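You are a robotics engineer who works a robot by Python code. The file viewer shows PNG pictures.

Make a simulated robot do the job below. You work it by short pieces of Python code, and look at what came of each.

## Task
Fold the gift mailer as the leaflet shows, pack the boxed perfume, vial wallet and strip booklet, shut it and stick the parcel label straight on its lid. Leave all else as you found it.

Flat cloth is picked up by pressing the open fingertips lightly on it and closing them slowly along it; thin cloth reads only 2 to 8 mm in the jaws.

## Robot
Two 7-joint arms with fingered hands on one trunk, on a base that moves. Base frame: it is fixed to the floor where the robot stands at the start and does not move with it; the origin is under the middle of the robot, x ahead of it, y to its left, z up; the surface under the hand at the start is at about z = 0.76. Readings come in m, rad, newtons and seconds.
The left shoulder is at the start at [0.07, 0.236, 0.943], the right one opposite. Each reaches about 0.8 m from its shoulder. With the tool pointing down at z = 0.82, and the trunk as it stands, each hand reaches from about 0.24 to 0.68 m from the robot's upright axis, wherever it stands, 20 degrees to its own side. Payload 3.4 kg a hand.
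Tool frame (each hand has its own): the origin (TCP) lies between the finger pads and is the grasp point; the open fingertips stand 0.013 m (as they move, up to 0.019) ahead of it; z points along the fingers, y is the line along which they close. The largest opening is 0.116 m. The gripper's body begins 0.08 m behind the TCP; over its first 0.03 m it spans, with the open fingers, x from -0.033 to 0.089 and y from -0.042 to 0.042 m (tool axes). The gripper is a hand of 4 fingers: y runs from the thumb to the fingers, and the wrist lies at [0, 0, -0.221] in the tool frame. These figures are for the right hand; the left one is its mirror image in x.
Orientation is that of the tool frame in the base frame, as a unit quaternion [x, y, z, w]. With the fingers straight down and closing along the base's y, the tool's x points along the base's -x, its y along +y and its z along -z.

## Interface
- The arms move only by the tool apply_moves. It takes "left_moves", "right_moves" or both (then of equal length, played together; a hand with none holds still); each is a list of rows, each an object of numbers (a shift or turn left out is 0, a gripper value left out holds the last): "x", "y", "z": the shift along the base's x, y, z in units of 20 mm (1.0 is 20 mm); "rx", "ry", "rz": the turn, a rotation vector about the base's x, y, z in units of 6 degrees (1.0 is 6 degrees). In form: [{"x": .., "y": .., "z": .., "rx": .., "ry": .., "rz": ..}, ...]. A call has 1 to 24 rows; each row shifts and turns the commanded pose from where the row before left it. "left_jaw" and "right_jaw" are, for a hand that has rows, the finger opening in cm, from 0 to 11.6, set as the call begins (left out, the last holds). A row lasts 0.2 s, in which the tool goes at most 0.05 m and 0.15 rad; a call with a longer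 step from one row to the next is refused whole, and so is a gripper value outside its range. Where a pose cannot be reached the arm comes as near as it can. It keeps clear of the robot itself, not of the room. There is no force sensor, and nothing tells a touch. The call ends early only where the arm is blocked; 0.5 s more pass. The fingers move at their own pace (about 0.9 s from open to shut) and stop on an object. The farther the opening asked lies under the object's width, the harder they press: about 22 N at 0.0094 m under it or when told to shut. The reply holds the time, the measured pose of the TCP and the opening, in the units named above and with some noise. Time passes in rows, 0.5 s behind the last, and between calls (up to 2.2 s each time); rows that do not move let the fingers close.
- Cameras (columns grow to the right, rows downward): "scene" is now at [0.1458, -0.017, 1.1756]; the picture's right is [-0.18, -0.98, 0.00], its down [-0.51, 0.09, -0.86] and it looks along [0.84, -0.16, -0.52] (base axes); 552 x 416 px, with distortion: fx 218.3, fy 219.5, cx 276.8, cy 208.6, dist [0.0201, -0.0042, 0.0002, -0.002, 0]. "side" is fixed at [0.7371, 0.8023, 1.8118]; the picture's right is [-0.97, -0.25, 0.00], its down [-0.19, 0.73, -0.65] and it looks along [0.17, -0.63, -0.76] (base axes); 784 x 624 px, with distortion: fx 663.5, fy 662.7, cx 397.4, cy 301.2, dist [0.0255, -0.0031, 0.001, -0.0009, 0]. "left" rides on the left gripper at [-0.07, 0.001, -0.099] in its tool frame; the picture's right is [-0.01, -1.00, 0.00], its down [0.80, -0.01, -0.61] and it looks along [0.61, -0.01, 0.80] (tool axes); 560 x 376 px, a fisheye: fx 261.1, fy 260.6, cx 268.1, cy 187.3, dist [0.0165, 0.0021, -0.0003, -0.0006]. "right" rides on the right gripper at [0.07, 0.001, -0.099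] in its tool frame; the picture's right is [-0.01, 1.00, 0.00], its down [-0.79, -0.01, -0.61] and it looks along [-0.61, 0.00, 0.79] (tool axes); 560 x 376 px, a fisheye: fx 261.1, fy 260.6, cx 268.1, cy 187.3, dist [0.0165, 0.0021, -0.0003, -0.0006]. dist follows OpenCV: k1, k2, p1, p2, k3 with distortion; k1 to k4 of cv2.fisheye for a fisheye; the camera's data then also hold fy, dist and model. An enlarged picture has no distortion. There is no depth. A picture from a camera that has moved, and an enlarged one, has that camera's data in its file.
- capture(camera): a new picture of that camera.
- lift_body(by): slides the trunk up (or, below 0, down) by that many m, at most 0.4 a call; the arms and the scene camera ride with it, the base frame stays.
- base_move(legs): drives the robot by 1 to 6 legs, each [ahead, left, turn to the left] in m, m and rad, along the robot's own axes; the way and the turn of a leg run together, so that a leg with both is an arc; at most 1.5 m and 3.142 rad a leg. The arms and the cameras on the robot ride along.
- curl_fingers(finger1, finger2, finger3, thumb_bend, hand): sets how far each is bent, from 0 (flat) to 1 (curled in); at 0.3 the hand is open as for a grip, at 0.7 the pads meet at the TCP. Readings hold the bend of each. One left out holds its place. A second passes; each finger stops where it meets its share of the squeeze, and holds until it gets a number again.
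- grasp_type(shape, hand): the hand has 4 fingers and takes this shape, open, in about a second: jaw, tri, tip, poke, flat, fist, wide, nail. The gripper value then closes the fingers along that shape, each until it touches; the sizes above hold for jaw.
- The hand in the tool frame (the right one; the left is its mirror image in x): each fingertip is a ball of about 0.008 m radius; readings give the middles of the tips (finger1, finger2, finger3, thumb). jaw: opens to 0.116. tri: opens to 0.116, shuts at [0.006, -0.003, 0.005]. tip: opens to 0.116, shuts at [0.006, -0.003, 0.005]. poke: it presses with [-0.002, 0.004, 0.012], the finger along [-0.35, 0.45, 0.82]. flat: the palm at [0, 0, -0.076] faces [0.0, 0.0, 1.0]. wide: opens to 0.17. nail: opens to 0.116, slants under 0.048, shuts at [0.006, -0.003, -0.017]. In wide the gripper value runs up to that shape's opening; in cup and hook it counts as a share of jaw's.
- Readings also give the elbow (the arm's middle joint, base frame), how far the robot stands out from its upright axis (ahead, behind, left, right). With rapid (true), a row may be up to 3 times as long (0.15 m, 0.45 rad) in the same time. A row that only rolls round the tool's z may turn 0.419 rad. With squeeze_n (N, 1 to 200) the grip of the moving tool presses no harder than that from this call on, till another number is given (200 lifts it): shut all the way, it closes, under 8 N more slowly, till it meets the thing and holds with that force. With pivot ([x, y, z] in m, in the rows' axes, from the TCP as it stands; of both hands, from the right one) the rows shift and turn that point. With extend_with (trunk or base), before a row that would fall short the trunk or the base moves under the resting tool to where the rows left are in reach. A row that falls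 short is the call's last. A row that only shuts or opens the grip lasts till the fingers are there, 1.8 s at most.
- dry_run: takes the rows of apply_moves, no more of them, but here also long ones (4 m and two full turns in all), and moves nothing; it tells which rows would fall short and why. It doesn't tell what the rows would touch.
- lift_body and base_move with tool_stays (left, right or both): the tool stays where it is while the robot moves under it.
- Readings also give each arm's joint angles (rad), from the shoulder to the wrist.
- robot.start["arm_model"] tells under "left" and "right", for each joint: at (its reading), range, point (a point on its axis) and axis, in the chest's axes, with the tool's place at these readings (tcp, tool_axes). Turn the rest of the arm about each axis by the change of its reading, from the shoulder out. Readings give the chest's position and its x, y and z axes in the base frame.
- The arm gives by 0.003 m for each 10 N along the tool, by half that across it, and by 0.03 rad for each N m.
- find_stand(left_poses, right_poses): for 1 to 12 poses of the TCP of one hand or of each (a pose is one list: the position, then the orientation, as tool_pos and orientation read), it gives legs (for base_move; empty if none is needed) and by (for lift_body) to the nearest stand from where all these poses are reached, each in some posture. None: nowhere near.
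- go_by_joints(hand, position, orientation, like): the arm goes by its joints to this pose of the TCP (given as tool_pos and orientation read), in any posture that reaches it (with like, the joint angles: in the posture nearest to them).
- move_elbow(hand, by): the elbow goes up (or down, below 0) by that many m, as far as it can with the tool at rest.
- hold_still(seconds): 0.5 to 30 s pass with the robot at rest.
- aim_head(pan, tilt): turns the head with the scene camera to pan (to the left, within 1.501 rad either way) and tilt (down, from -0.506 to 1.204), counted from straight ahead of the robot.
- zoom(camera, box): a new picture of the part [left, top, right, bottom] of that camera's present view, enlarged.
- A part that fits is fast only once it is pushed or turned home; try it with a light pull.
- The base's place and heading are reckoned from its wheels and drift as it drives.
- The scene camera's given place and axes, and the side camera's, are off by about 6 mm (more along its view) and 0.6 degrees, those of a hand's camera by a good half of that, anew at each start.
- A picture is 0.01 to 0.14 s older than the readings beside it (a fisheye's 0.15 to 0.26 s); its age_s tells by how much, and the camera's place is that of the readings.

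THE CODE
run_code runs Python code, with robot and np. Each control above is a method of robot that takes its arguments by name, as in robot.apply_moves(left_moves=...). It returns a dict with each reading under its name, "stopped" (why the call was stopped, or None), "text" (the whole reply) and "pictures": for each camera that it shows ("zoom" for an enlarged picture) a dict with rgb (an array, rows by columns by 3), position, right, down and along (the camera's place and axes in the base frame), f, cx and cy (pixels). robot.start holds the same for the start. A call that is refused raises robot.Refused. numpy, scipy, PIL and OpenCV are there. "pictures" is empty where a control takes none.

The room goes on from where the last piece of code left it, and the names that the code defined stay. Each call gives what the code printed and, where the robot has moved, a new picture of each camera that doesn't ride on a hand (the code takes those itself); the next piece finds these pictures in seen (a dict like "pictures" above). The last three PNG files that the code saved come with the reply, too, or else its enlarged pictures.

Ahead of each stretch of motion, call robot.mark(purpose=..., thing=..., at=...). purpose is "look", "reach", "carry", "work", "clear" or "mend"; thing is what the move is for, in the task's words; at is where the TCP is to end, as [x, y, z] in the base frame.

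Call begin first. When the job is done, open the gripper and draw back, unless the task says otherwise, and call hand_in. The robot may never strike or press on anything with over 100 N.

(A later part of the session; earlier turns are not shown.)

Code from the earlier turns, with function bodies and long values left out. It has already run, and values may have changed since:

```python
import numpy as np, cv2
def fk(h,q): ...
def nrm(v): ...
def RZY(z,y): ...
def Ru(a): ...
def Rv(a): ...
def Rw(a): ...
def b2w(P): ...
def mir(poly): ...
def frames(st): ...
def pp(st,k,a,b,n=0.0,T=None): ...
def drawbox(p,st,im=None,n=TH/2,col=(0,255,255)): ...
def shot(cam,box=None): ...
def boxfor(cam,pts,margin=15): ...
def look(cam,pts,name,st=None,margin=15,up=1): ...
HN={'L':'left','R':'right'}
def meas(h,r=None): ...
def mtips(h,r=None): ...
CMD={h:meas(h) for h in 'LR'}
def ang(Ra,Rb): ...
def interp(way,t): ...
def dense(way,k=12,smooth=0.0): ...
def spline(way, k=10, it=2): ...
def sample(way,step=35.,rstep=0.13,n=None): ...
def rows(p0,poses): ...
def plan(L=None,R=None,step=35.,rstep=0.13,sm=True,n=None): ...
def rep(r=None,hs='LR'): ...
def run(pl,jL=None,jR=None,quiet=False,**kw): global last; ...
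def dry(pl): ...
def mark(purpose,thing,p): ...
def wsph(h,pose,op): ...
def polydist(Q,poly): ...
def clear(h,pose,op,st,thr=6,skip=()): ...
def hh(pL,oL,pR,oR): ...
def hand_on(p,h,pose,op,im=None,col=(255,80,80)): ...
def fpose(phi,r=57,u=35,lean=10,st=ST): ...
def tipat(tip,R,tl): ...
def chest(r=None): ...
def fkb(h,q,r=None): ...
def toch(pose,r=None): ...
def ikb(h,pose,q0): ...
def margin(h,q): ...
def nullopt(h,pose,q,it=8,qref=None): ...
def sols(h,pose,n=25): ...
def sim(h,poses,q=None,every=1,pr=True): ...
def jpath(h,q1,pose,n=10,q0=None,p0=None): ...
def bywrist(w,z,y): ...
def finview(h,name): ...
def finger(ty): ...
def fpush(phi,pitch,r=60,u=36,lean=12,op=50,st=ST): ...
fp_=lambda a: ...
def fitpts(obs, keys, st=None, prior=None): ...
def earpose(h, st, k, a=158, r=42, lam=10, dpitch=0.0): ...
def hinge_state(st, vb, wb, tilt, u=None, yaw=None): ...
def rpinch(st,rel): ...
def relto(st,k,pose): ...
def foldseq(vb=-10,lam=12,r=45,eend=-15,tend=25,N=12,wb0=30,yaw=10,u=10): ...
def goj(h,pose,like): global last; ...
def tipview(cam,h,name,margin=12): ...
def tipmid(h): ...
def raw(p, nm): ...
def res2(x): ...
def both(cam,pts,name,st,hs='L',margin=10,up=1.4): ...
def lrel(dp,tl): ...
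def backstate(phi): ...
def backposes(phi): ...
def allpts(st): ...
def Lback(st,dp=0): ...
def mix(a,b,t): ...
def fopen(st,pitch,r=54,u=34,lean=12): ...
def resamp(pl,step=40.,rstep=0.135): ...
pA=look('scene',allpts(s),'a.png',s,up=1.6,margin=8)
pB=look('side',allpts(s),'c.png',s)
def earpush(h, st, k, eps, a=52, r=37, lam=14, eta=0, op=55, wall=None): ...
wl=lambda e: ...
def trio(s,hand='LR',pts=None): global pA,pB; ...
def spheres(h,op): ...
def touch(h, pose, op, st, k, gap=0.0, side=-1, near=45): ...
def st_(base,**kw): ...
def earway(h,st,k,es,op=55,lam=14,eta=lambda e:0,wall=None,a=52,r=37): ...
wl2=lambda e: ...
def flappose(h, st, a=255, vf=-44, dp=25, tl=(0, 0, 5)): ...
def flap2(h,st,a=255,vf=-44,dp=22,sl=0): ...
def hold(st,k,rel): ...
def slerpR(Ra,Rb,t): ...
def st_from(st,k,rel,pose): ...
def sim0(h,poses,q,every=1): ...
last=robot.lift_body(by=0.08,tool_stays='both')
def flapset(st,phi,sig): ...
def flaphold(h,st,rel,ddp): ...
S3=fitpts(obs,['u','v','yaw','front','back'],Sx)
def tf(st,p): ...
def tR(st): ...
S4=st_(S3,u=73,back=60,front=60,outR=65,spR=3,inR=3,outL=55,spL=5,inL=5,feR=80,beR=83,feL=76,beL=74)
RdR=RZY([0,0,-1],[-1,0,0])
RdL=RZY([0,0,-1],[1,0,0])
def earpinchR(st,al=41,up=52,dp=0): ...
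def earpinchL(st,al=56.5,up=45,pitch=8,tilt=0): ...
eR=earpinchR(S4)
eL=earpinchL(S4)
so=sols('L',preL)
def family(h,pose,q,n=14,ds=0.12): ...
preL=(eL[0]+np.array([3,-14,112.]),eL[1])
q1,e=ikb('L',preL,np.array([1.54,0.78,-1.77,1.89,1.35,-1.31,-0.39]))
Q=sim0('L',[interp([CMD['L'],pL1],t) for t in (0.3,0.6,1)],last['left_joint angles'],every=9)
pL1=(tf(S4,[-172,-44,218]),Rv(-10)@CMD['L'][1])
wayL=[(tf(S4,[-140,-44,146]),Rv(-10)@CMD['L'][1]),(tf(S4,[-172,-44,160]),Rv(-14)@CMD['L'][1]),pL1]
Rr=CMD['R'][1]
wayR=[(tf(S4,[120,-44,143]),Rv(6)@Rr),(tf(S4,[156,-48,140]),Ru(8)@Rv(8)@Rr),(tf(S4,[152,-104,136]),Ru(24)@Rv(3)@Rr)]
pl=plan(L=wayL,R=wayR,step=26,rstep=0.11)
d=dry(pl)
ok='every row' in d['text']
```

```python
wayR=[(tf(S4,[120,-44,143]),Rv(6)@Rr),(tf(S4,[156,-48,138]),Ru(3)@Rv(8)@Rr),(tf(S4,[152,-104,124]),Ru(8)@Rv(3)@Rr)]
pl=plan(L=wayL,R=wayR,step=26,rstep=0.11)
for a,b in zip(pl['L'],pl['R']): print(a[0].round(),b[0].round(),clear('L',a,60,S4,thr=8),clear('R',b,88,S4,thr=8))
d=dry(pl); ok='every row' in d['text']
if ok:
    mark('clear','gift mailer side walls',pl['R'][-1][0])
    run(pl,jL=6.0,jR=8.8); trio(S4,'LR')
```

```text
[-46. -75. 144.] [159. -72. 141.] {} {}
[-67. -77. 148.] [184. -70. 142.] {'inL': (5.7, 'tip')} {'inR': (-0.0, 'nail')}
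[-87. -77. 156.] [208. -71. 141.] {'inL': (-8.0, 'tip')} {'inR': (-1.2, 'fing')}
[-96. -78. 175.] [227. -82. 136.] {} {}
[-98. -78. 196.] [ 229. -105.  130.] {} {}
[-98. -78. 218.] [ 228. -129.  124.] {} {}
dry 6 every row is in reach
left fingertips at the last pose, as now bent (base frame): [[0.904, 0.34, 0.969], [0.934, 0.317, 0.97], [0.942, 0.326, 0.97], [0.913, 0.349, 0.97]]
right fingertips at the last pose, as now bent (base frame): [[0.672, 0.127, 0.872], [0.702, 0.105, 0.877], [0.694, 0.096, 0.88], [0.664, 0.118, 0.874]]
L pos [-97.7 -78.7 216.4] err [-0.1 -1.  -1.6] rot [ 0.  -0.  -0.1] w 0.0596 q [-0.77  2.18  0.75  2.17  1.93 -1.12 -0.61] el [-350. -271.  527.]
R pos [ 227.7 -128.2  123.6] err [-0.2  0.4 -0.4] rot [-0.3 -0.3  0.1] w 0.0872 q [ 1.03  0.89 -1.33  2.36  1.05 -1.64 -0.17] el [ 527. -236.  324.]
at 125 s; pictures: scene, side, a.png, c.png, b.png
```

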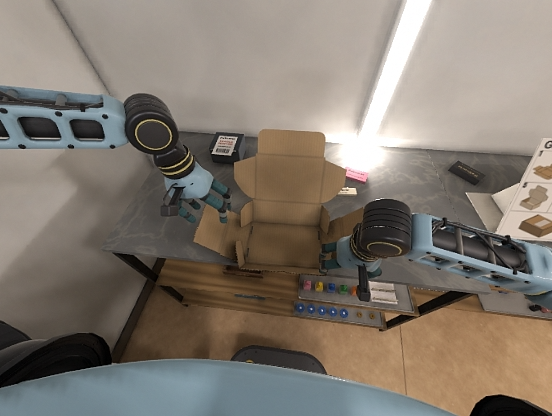

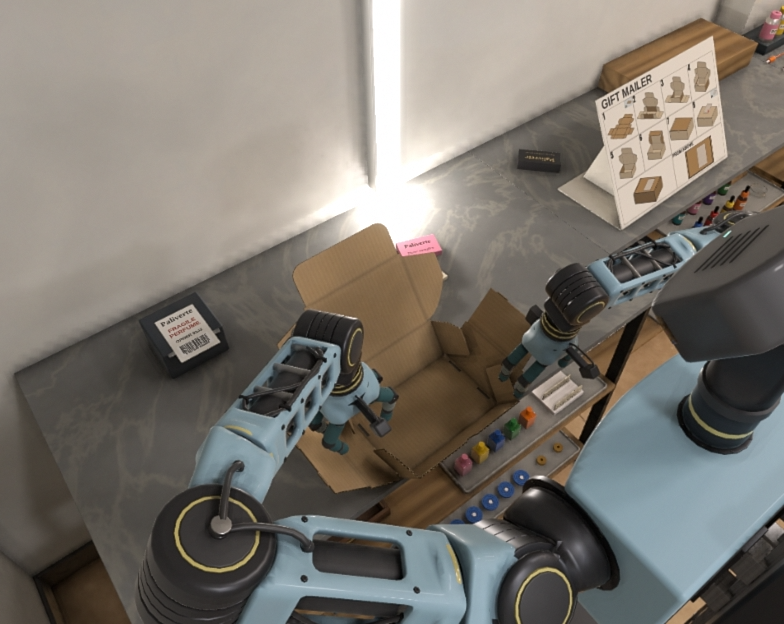

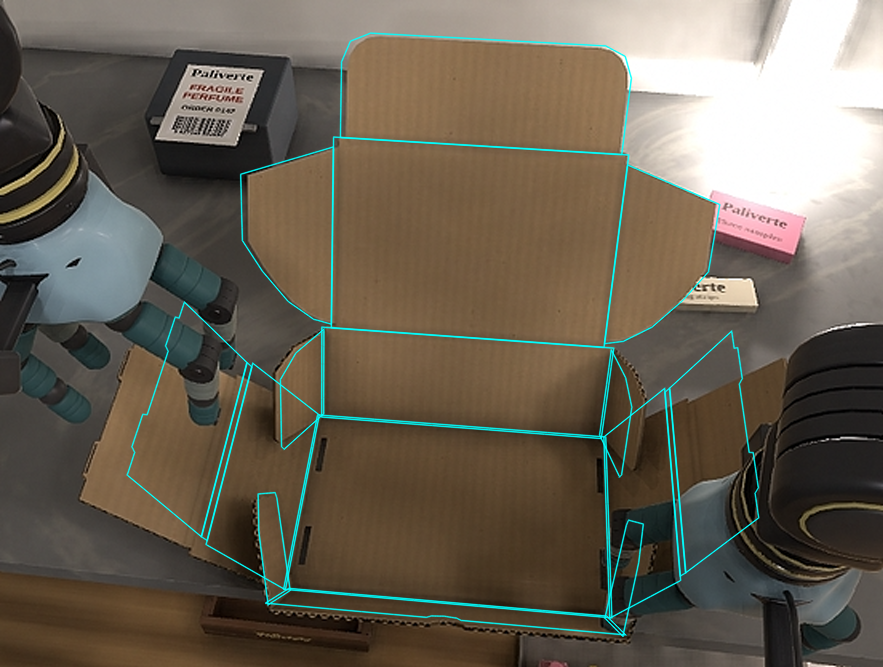

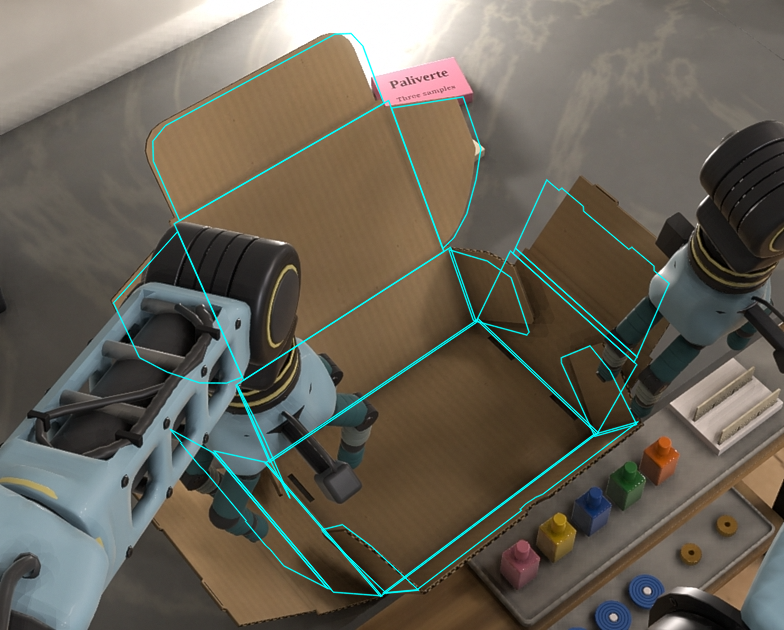

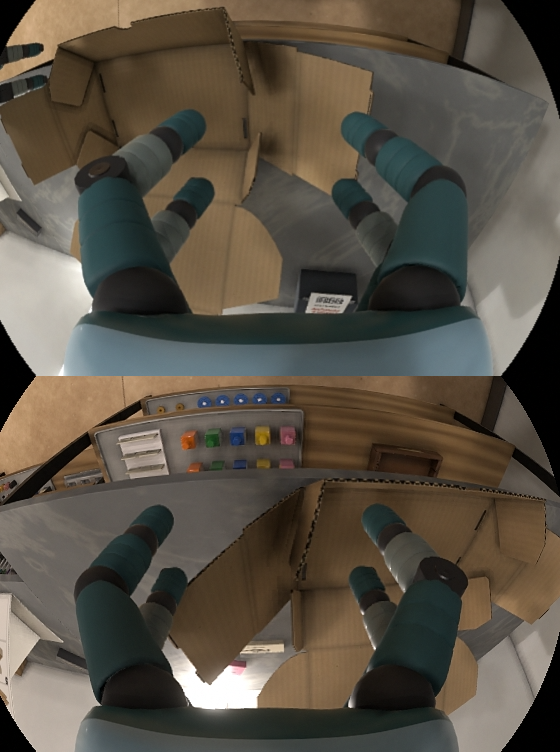

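```python
obs=[(pA,(80,499),'inL',-279,-69),(pB,(241,624),'inL',-279,-69),(pA,(785,360),'inR',279,69.5),(pB,(579,177),'inR',279,69.5),(pA,(247,175),'wL',-175,269),(pA,(716,205),'wR',175,269),(pB,(112,302),'wL',-175,269),(pB,(462,96),'wR',175,269),(pA,(266,608),'front',-113.5,-152.5),(pA,(630,640),'front',113.5,-152.5),(pB,(423,593),'front',-113.5,-152.5),
(pA,(277,440),'beL',-184,82),(pA,(274,374),'beL',-184,137),(pA,(639,466),'beR',184,82),(pA,(647,400),'beR',184,137),(pB,(535,318),'beR',184,82),(pB,(516,262),'beR',184,137),(pA,(252,499),'feL',-184,-135),(pB,(561,358),'feR',184,-81),(pA,(319,470),'base',-110.5,25,1.5),(pA,(323,438),'base',-110.5,56,1.5)]
S5=fitpts(obs[:-3]+obs[-2:],['u','v','yaw','front','back','outL','outR','beL','beR','feL'],st_(S4,spL=1,inL=1,spR=1,inR=1,feR=72))
def handpic(h,st,name=None,up=1.6):
    p=shot(HN[h]); return p
from PIL import Image
ims=[]
for h in 'LR':
    p=shot(HN[h]); globals()['p'+h+'c']=p; im=drawbox(p,S5); ims.append(np.array(Image.fromarray(np.array(im)).resize((1008,677),Image.LANCZOS)))
trio(S5,'')
Image.fromarray(np.vstack(ims)).save('b.png')
```

```text
{'u': 75.3, 'v': -30.4, 'yaw': 1.8, 'front': 59.5, 'back': 56.6, 'outL': 40.5, 'outR': 51.2, 'beL': 69.7, 'beR': 75.7, 'feL': 72.6} res [-0.9 -0.1  0.1 -0.4  0.1 -2.   1.7 -2.  -0.4 -1.3  1.4 -2.1 -1.5 -1.8 -4.8 -0.8  1.3  0.9 -0.4  0.3 -0.4 -0.9 -1.   1.4  0.9 -0.8 -0.2  3.6  1.3  0.8  2.
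  2.   1.   2.7 -0.  -0.1 -1.3  0.6  0.4 -0.6]
Traceback (most recent call last):
  File "code106", line 11, in <module>
    trio(S5,'')
    ~~~~^^^^^^^
  File "code63", line 10, in trio
    Image.fromarray(np.vstack([shot(HN[h])['rgb'] for h in hand])).save('b.png')
                    ~~~~~~~~~^^^^^^^^^^^^^^^^^^^^^^^^^^^^^^^^^^^^
ValueError: need at least one array to concatenate
at 125 s; pictures: a.png, c.png
```

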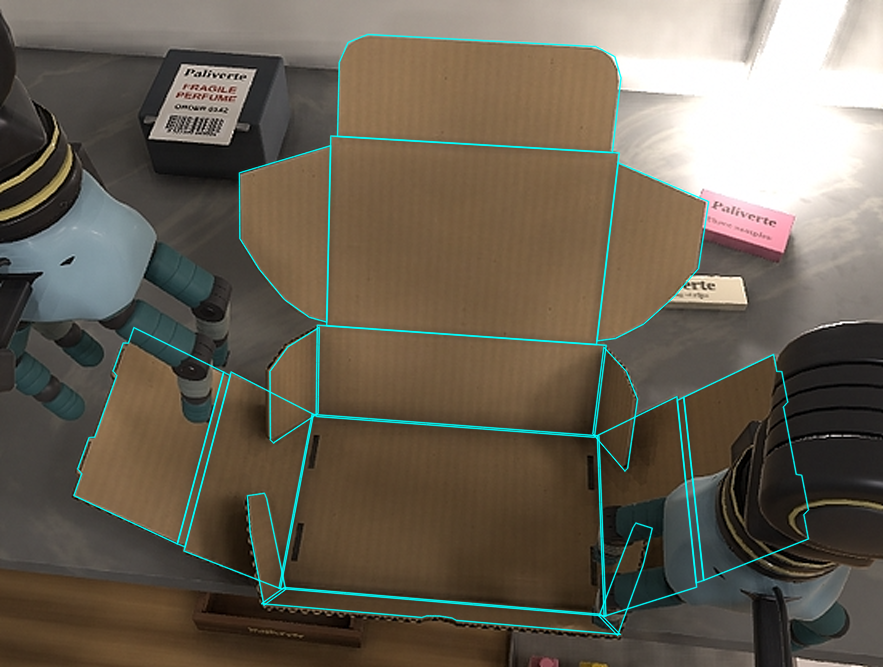

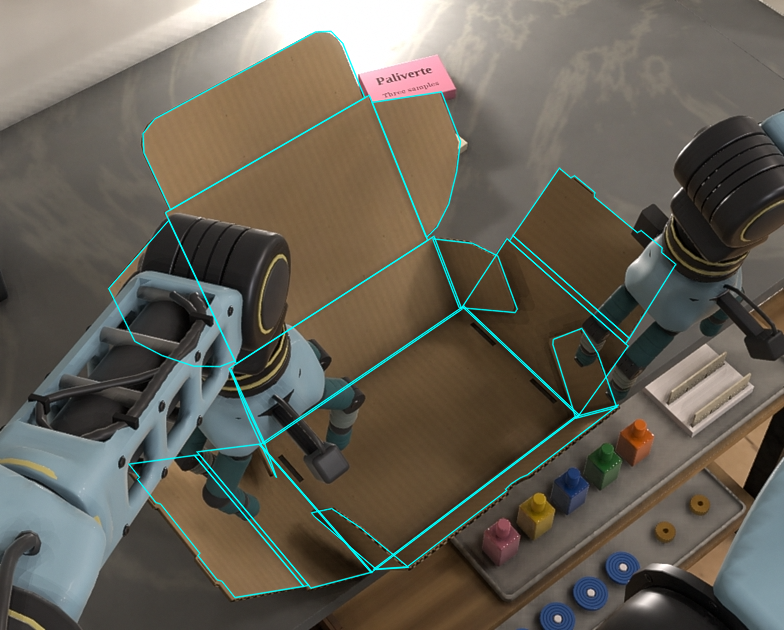

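```python
Image.fromarray(np.vstack(ims)).save('b.png')
```

```text
at 125 s; pictures: b.png
```

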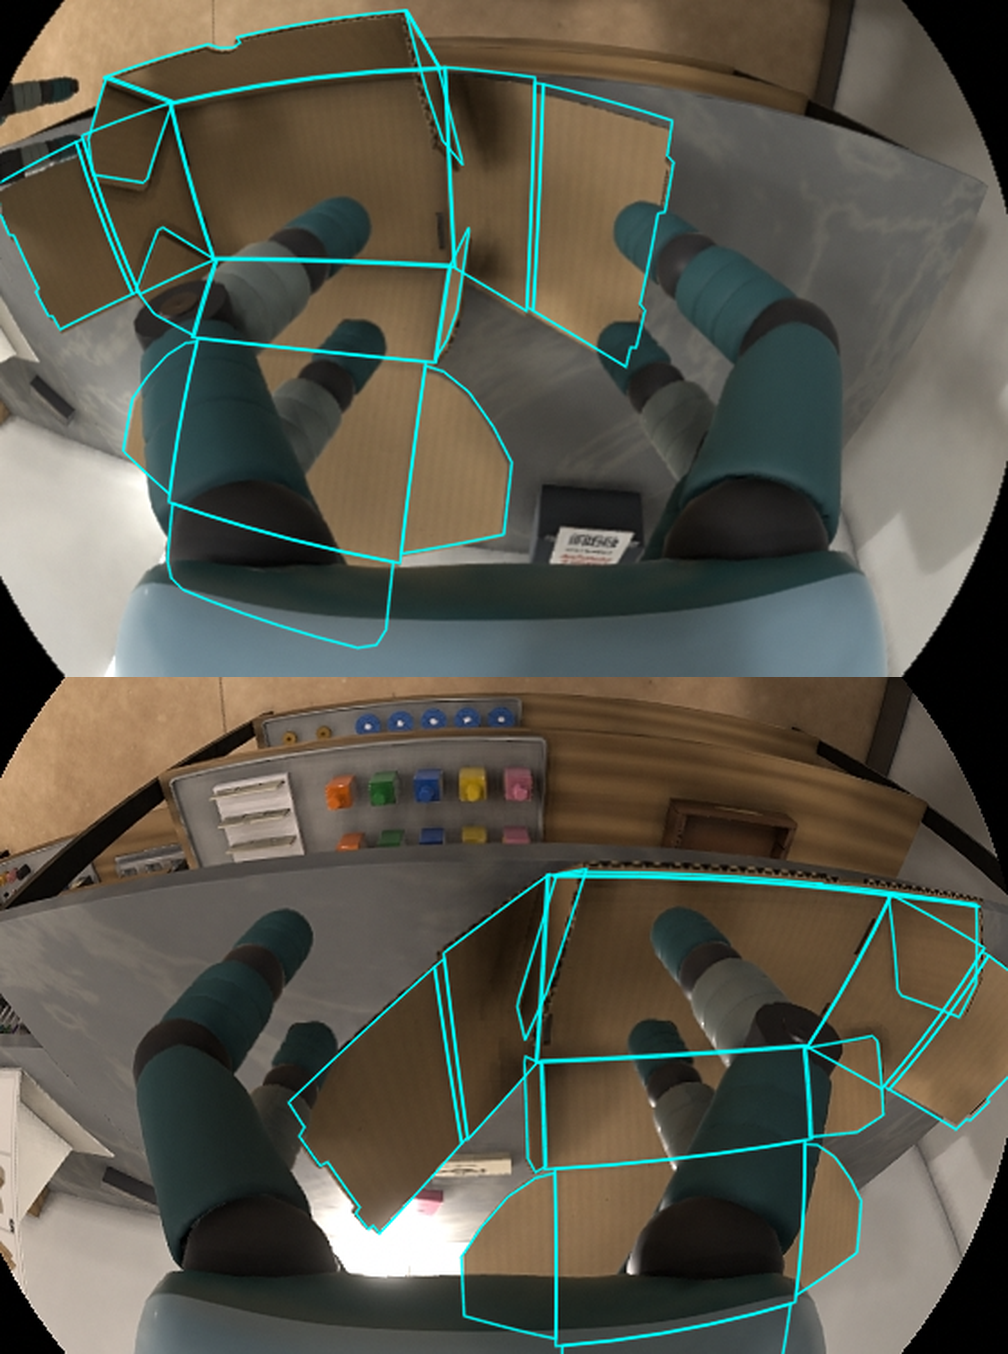

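```python
ST=st_(S5,feR=77,feL=75,beL=69,beR=75,back=57.5,v=-31)
eL=earpinchL(ST); eR=earpinchR(ST)
preL=(eL[0]+np.array([0,-14,105.]),eL[1])
q1,e=ikb('L',preL,np.array([1.30,0.78,-1.32,1.95,1.3,-1.63,-0.42]))
tr=jpath('L',q1,preL,12)
for ps in tr: print(ps[0].round(),clear('L',ps,60,ST,thr=30),hh(ps,60,CMD['R'],88))
cl=min([min([v[0] for v in clear('L',ps,60,ST,thr=60).values()]+[60]) for ps in tr]); print(cl,q1.round(2))
if cl>18:
    mark('reach','gift mailer back left ear',eL[0])
    goj('L',preL,q1); trio(ST,'L')
```

```text
[-156.  -62.  227.] {} (281.9, 'fing', 'fing')
[-204.  -58.  230.] {} (327.9, 'fing', 'fing')
[-238.  -60.  226.] {} (359.6, 'fing', 'fing')
[-255.  -64.  214.] {} (375.9, 'fing', 'fing')
[-257.  -65.  199.] {} (376.9, 'fing', 'fing')
[-243.  -62.  183.] {} (363.8, 'fing', 'fing')
[-218.  -56.  170.] {} (339.6, 'tip', 'fing')
[-185.  -48.  162.] {} (308.1, 'fing', 'fing')
[-149.  -39.  159.] {'inL': (23.0, 'nail')} (273.1, 'fing', 'fing')
[-113.  -31.  161.] {'inL': (28.0, 'nail')} (238.0, 'fing', 'fing')
[-82. -23. 168.] {} (207.1, 'fing', 'fing')
[-59. -13. 178.] {} (184.2, 'fing', 'fing')
23.0 [ 1.3   0.8  -1.32  1.95  1.29 -1.63 -0.43]
L pos [-59.3 -13.7 176.9] err [ 0.2 -0.2 -0.7] rot [-0.2  0.1 -0.1] w 0.0597 q [ 1.26  0.8  -1.29  1.95  1.27 -1.65 -0.44] el [-318. -201.  363.]
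at 129 s; pictures: scene, side, a.png, c.png, b.png
```

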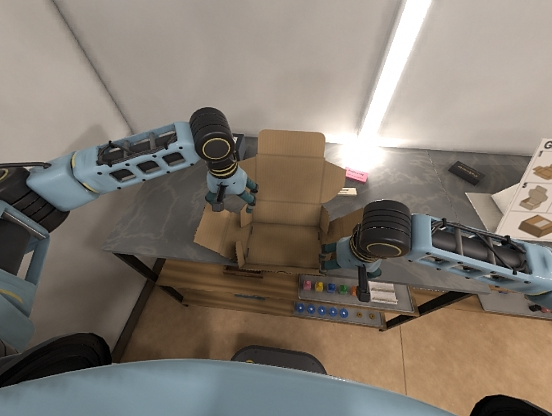

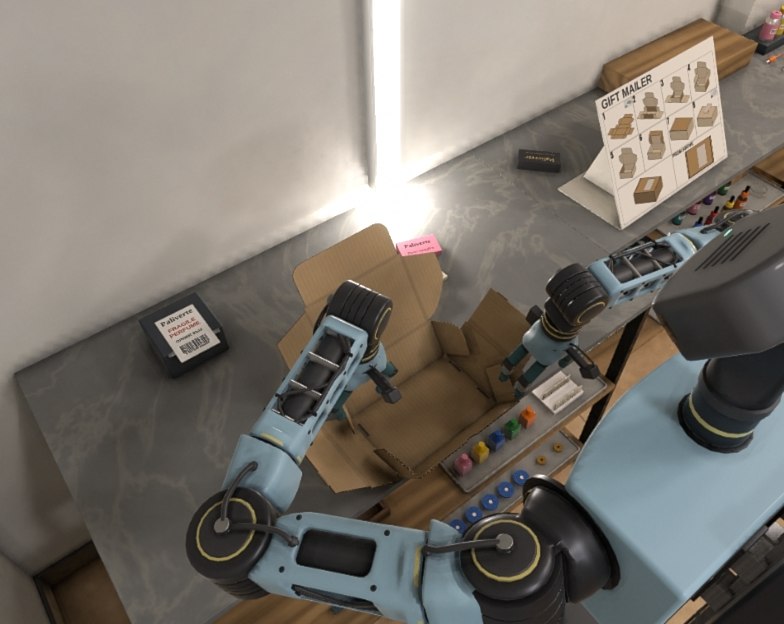

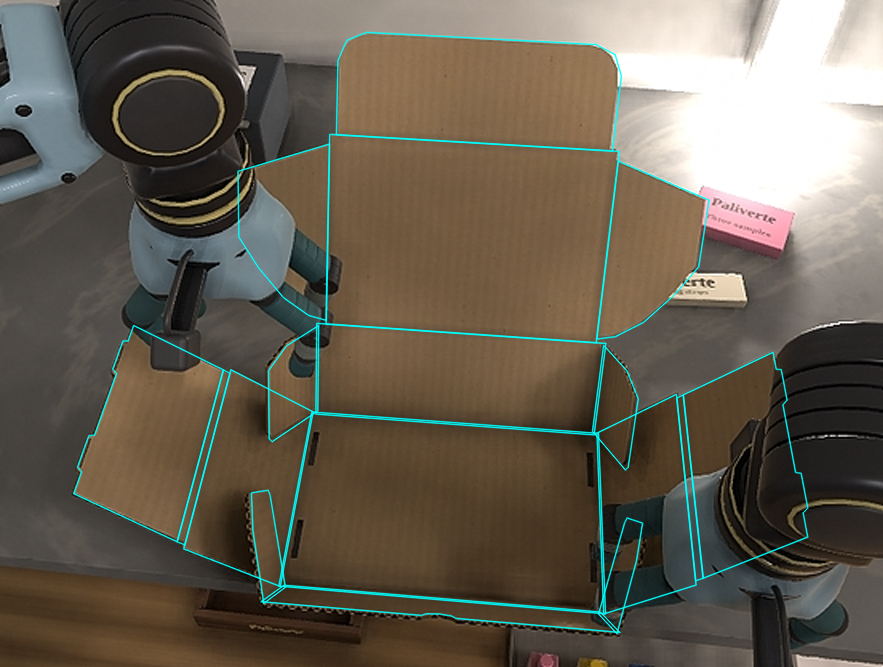

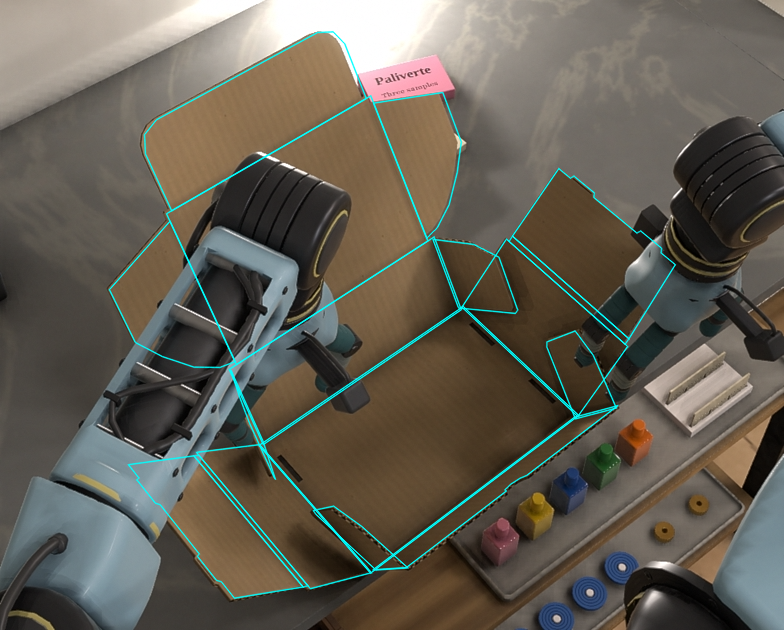

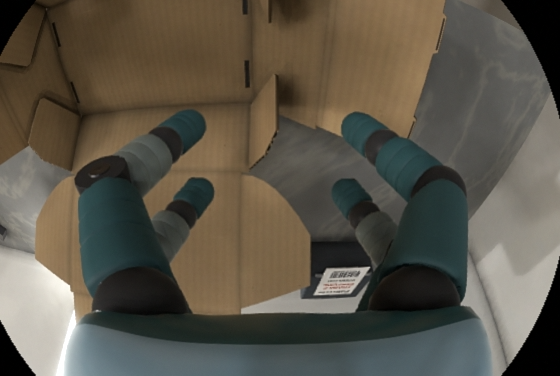

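```python
def earpinchL(st,al=56.5,up=45,pitch=8):
    Re,t=frames(st)['beL']; tip=Re@np.array([-113.5-al,75.5+up,0])+t
    y=Re[:,2]; z=tR(st)@Ru(pitch)@np.array([0,0,-1.]); z=nrm(z-(z@y)*y)
    return tipat(tip,RZY(z,y),(19,0,5))
def earpinchR(st,al=41,up=52,dp=0):
    Re,t=frames(st)['feR']; tip=Re@np.array([113.5+al,-75.5-up,0])+t
    return tipat(tip,RZY(Re@np.array([0,1.,0]),Re[:,2]),(0,0,5))
ST['feR']=75
eL=earpinchL(ST); eR=earpinchR(ST,al=40,up=50)
print(eL[0].round(),eL[1].round(2),eR[0].round(),eR[1].round(2))
wayL=[(eL[0]-eL[1][:,2]*55,eL[1]),eL]
wayR=[(eR[0]-eR[1][:,2]*52+np.array([0,-6,-2]),slerpR(CMD['R'][1],eR[1],0.62)),eR]
pl=plan(L=wayL,R=wayR,step=22,rstep=0.09)
for i,(a,b) in enumerate(zip(pl['L'],pl['R'])): print(a[0].round(),b[0].round(),clear('L',a,36,ST,thr=9),clear('R',b,max(32,88-26*(i+1)),ST,thr=9))
d=dry(pl); ok='every row' in d['text']
```

```text
[-66.   1.  73.] [[ 0.25  0.94  0.22]
 [ 0.96 -0.27  0.08]
 [ 0.13  0.19 -0.97]] [201. -97.  71.] [[-0.23 -0.97 -0.02]
 [-0.84  0.19  0.51]
 [-0.49  0.13 -0.86]]
[-63. -11. 167.] [ 222. -129.  121.] {} {}
[-67.  -9. 156.] [ 215. -129.  119.] {} {}
[-71.  -7. 144.] [ 209. -128.  115.] {} {}
[-74.  -4. 129.] [ 205. -125.  109.] {} {}
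[-74.  -2. 110.] [ 202. -117.   97.] {} {}
[-70.  -0.  91.] [ 202. -107.   84.] {} {}
[-66.   1.  73.] [201. -97.  71.] {'outL': (0.4, 'tip'), 'spL': (1.2, 'tip'), 'inL': (1.8, 'tip')} {'outR': (7.3, 'tip'), 'spR': (7.7, 'tip'), 'inR': (7.8, 'tip')}
dry 7 every row is in reach
left fingertips at the last pose, as now bent (base frame): [[0.924, 0.252, 0.829], [0.947, 0.222, 0.834], [1.007, 0.265, 0.819], [0.985, 0.294, 0.814]]
right fingertips at the last pose, as now bent (base frame): [[0.754, 0.156, 0.819], [0.773, 0.13, 0.838], [0.694, 0.063, 0.826], [0.676, 0.089, 0.807]]
at 129 s; pictures: scene, side
```

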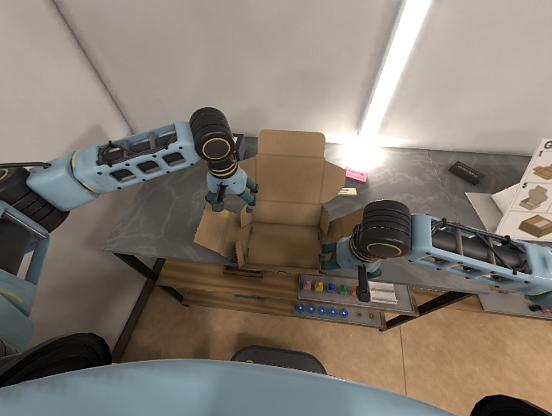

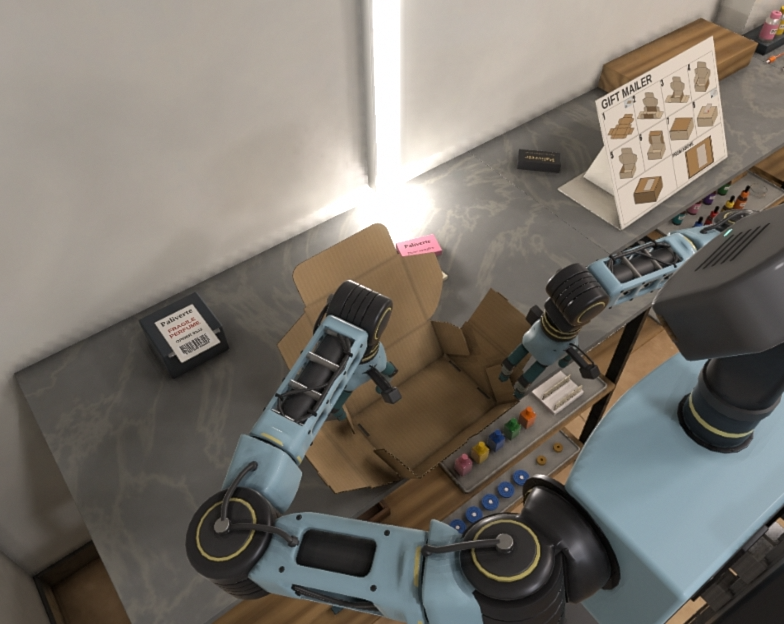

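```python
mark('reach','gift mailer ears',eL[0])
run(pl,jL=3.2,jR=3.2); trio(ST,'LR')
```

```text
L pos [-67.    0.5  72.9] err [-1.  -0.9  0.3] rot [0.1 0.1 0.1] w 0.0303 q [ 1.03  0.87 -1.31  1.78  1.29 -1.27 -0.97] el [-334. -231.  322.]
R pos [202.7 -98.6  70.5] err [ 1.4 -1.3 -0.5] rot [-0.5 -0.3  0.1] w 0.0311 q [ 0.88  0.8  -1.55  2.33  0.37 -1.53  0.2 ] el [ 505. -245.  284.]
at 131 s; pictures: scene, side, a.png, c.png, b.png
```

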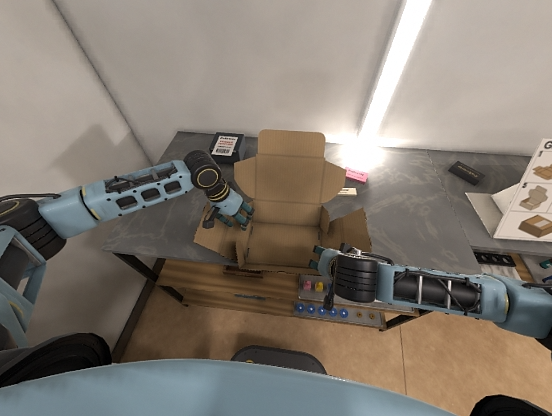

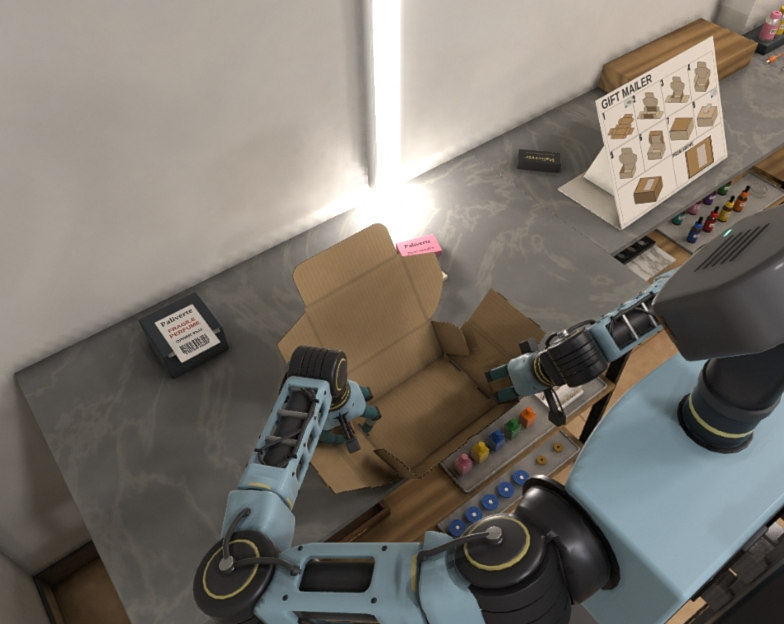

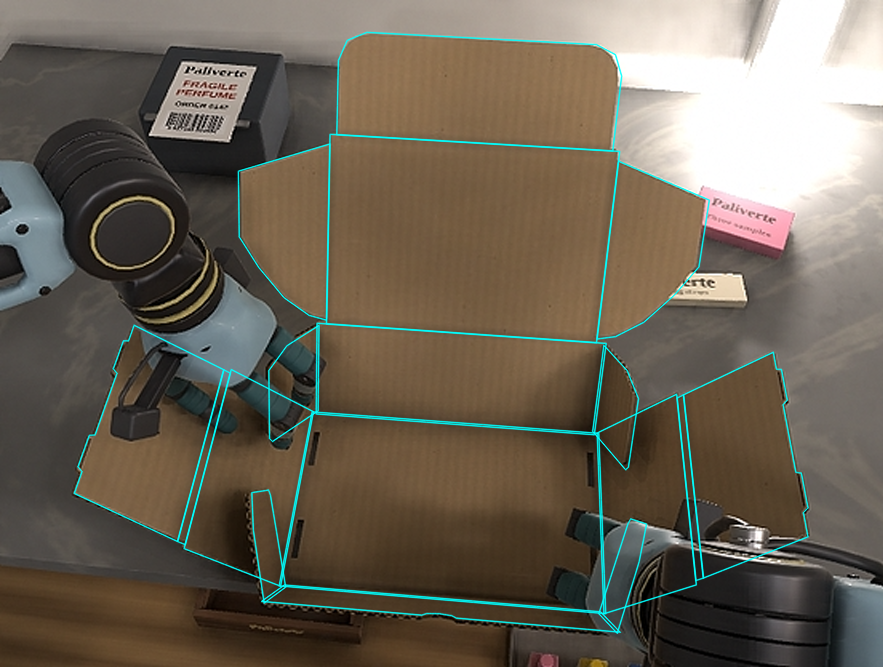

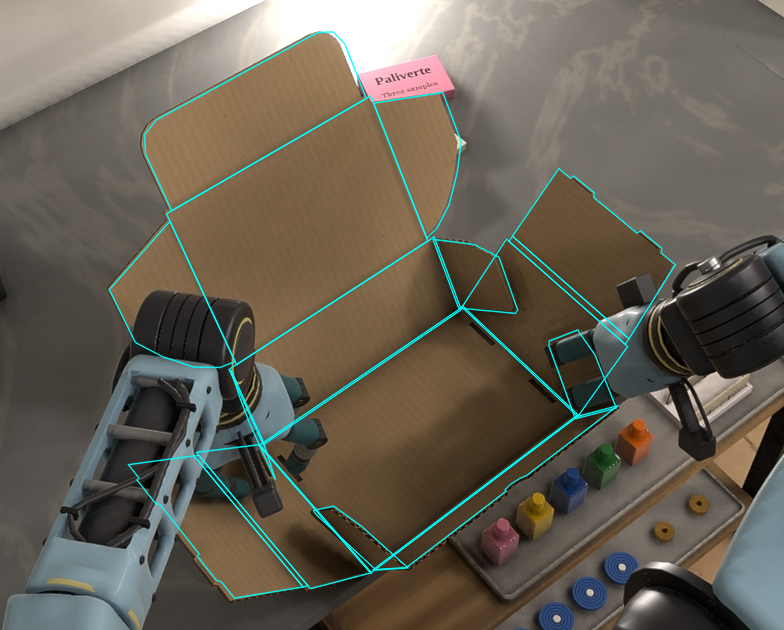

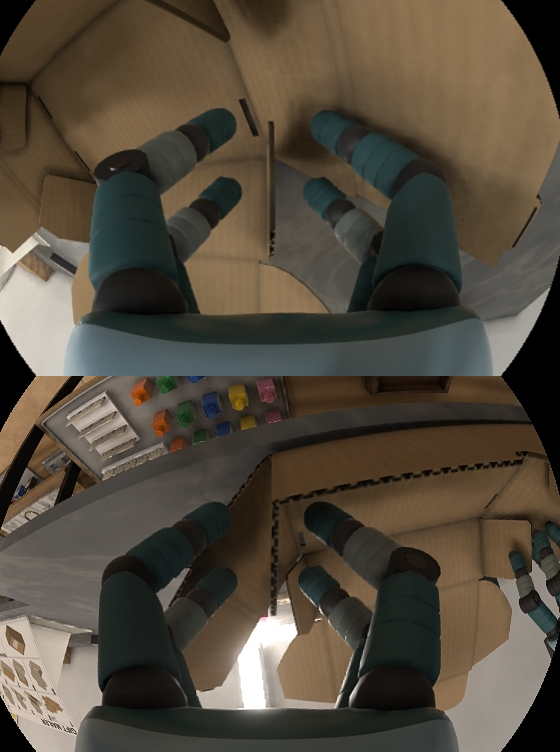

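```python
run({'R':[CMD['R']]},jR=0)
last=robot.curl_fingers(finger2=0.82,finger3=0.82,hand='left'); rep()
print(last['left_bend'],last['left_fingertips']); print(mtips('L').round(1)); print(mtips('R').round(1))
trio(ST,'LR')
```

```text
R pos [203.1 -97.2  70. ] err [ 1.8  0.  -1. ] rot [-0.5 -0.3  0.1] w 0.0 q [ 0.88  0.8  -1.55  2.33  0.37 -1.52  0.2 ] el [ 508. -249.  283.]
L pos [-66.7   0.7  72.9] err [-0.8 -0.7  0.3] rot [0.1 0.1 0.1] w 0.0327 q [ 1.03  0.87 -1.31  1.78  1.29 -1.27 -0.97] el [-334. -231.  322.]
R pos [203.3 -97.2  70. ] err [ 2.  0. -1.] rot [-0.4 -0.2  0.2] w 0.0 q [ 0.88  0.8  -1.55  2.33  0.37 -1.52  0.2 ] el [ 506. -248.  286.]
[0.59, 0.72, 0.71, 0.6] [[-0.0191, 0.0243, 0.0051], [0.0183, 0.0065, 0.0], [0.019, -0.0075, 0.0004], [-0.0182, -0.0247, 0.0052]]
[[-47.4 -23.8  70. ]
 [-56.1  16.5  76.6]
 [-69.   21.   73.6]
 [-93.4  -9.6  60.7]]
[[ 190.9 -109.7   58.8]
 [ 203.   -77.7   76.5]
 [ 215.4  -81.3   74.7]
 [ 202.5 -110.9   57.2]]
at 134 s; pictures: scene, side, a.png, c.png, b.png
```

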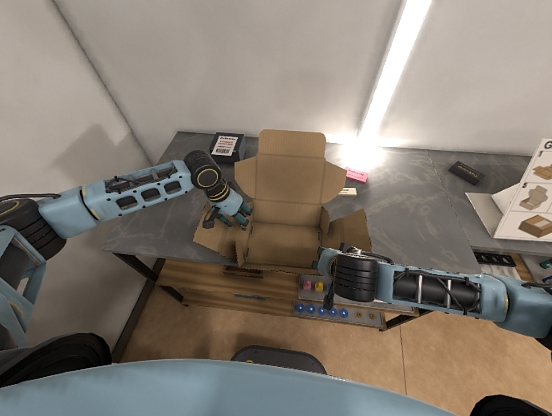

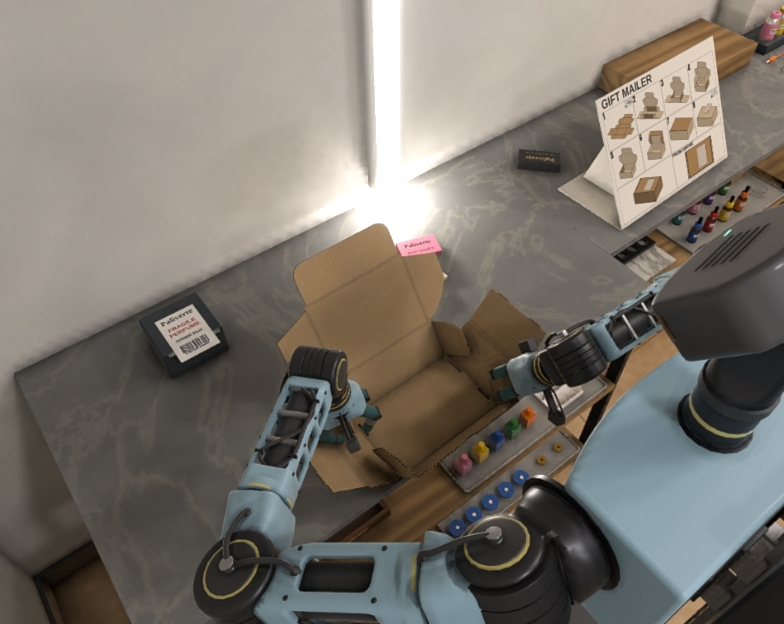

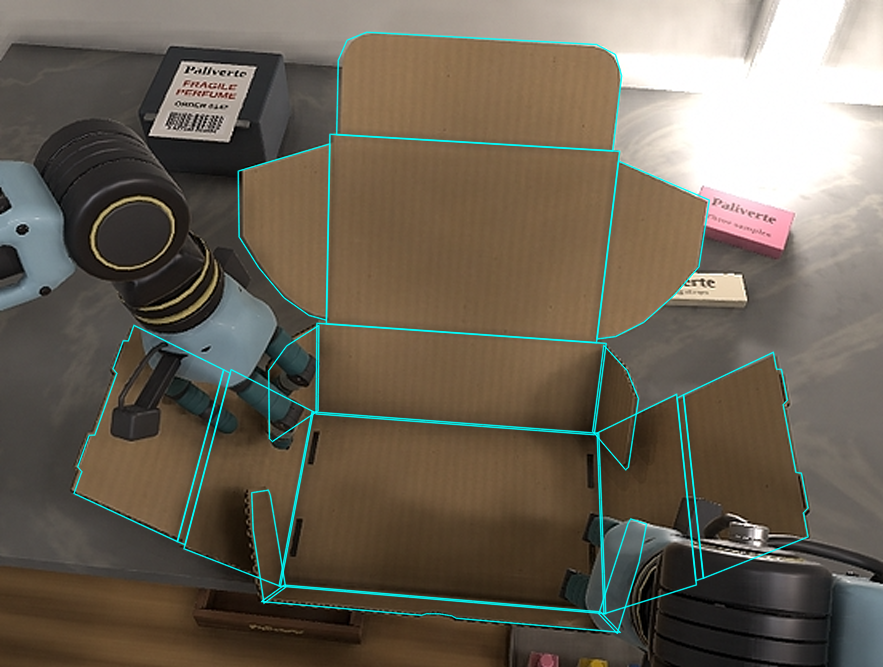

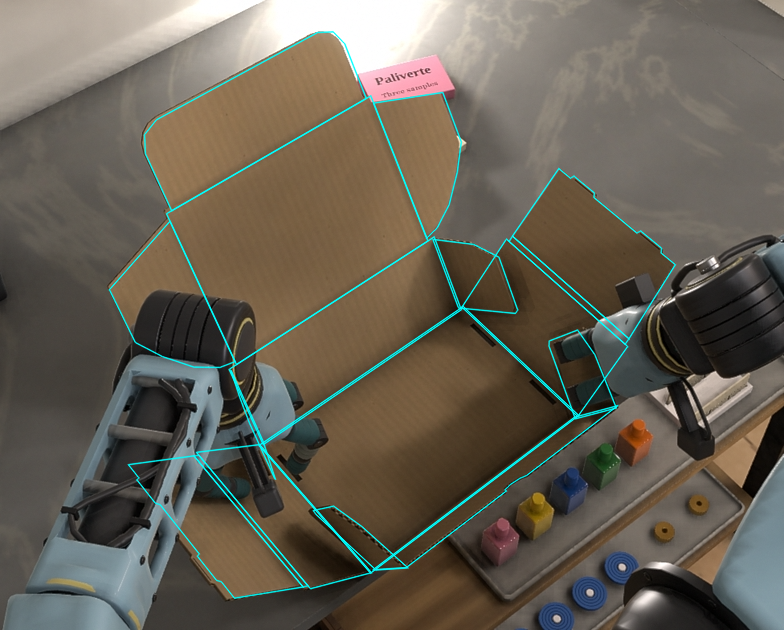

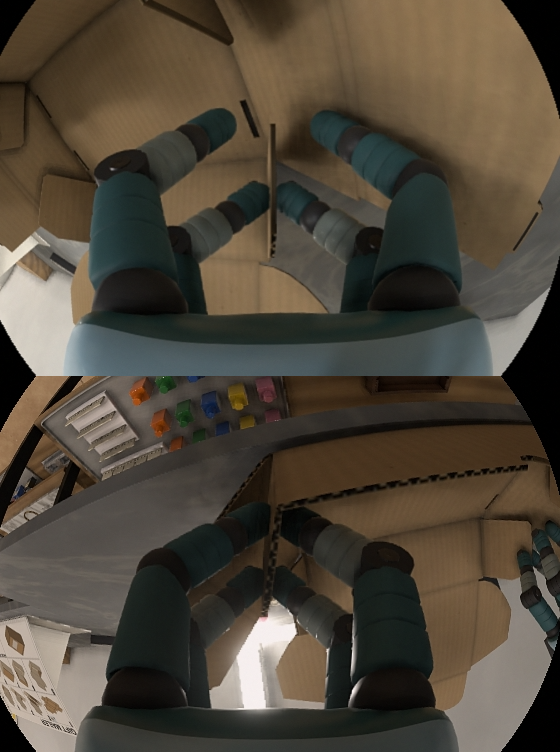

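```python
tl=mtips('L'); pm=(tl[1]+tl[2])/2
Re,t=frames(ST)['beL']; pe=Re.T@(pm-t); print('L pinch in ear',(-pe[0]-113.5).round(1),(pe[1]-75.5).round(1),pe[2].round(1))
mL=meas('L'); toolpt=mL[1].T@(pm-mL[0]); print(toolpt.round(1))
relR=relto(ST,'feR',meas('R')); print(relR[0].round(1))
def sst(x): x=np.clip(x,0,1); return x*x*(3-2*x)
def Lear(st):
    Re,t=frames(st)['beL']; y=Re[:,2]; z=tR(st)@Ru(8)@np.array([0,0,-1.]); z=nrm(z-(z@y)*y)
    return tipat(Re@np.array([pe[0],pe[1],0])+t,RZY(z,y),toolpt)
Ss=[];PL=[];PR=[]
for t in np.linspace(0,1,21)[1:]:
    a=np.clip(t/0.6,0,1); b=np.clip(t/0.5,0,1); c=np.clip((t-0.42)/0.58,0,1)
    s=st_(ST,front=ST['front']+(89.5-ST['front'])*a,feR=ST['feR']+(90-ST['feR'])*a,feL=75+13*a,beL=ST['beL']+(90-ST['beL'])*b,back=ST['back']+(89.5-ST['back'])*c,beR=75+13*c)
    Ss.append(s); PL.append(Lear(s)); PR.append(hold(s,'feR',relR))
for i in range(1,20,2): print(PL[i][0].round(),PR[i][0].round(),clear('L',PL[i],33,Ss[i],thr=9,skip=('beL',)),clear('R',PR[i],2,Ss[i],thr=9,skip=('feR',)))
pl=resamp({'L':PL,'R':PR},step=14,rstep=0.12); print(len(pl['L']))
d=dry(pl); ok='every row' in d['text']
if ok:
    mark('work','gift mailer front and back walls',PL[-1][0])
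    run(pl); SU=Ss[-1]; print(last['left_bend'],last['right_bend']); trio(SU,'LR')
```

```text
L pinch in ear 60.7 48.4 -1.0
[18.6 -0.5  0.2]
[ 153.5 -129.7   -2.1]
[-60.  -1.  74.] [201. -91.  70.] {'outL': (6.8, 'tip'), 'spL': (8.4, 'tip'), 'inL': (8.9, 'tip')} {}
[-55.  -2.  74.] [200. -85.  68.] {} {}
[-50.  -2.  75.] [198. -79.  67.] {} {}
[-44.  -3.  75.] [196. -74.  64.] {} {}
[-38.  -8.  73.] [194. -68.  62.] {} {}
[-38. -15.  70.] [192. -63.  59.] {} {}
[-38. -21.  66.] [192. -63.  59.] {} {}
[-38. -27.  61.] [192. -63.  59.] {} {}
[-38. -33.  56.] [192. -63.  59.] {} {}
[-38. -38.  51.] [192. -63.  59.] {'outL': (6.7, 'nail')} {}
8
dry 8 every row is in reach
left fingertips at the last pose, as now bent (base frame): [[0.889, 0.253, 0.799], [0.929, 0.245, 0.809], [0.937, 0.256, 0.808], [0.918, 0.291, 0.799]]
right fingertips at the last pose, as now bent (base frame): [[0.745, 0.116, 0.81], [0.773, 0.09, 0.81], [0.766, 0.081, 0.81], [0.737, 0.106, 0.81]]
L pos [-37.4 -37.8  50.1] err [ 0.1  0.  -0.5] rot [ 0.2 -0.   0.1] w 0.0328 q [ 1.04  0.74 -1.43  1.91  0.99 -1.44 -0.35] el [-304. -213.  309.]
R pos [193.3 -64.   57.7] err [ 1.4 -0.6 -0.8] rot [-0.4  0.1  0.5] w 0.0 q [ 1.04  0.61 -1.39  1.84  1.12 -1.56 -0.42] el [ 463. -201.  298.]
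[0.59, 0.72, 0.71, 0.6] [0.7, 0.71, 0.71, 0.7]
at 136 s; pictures: scene, side, a.png, c.png, b.png
```

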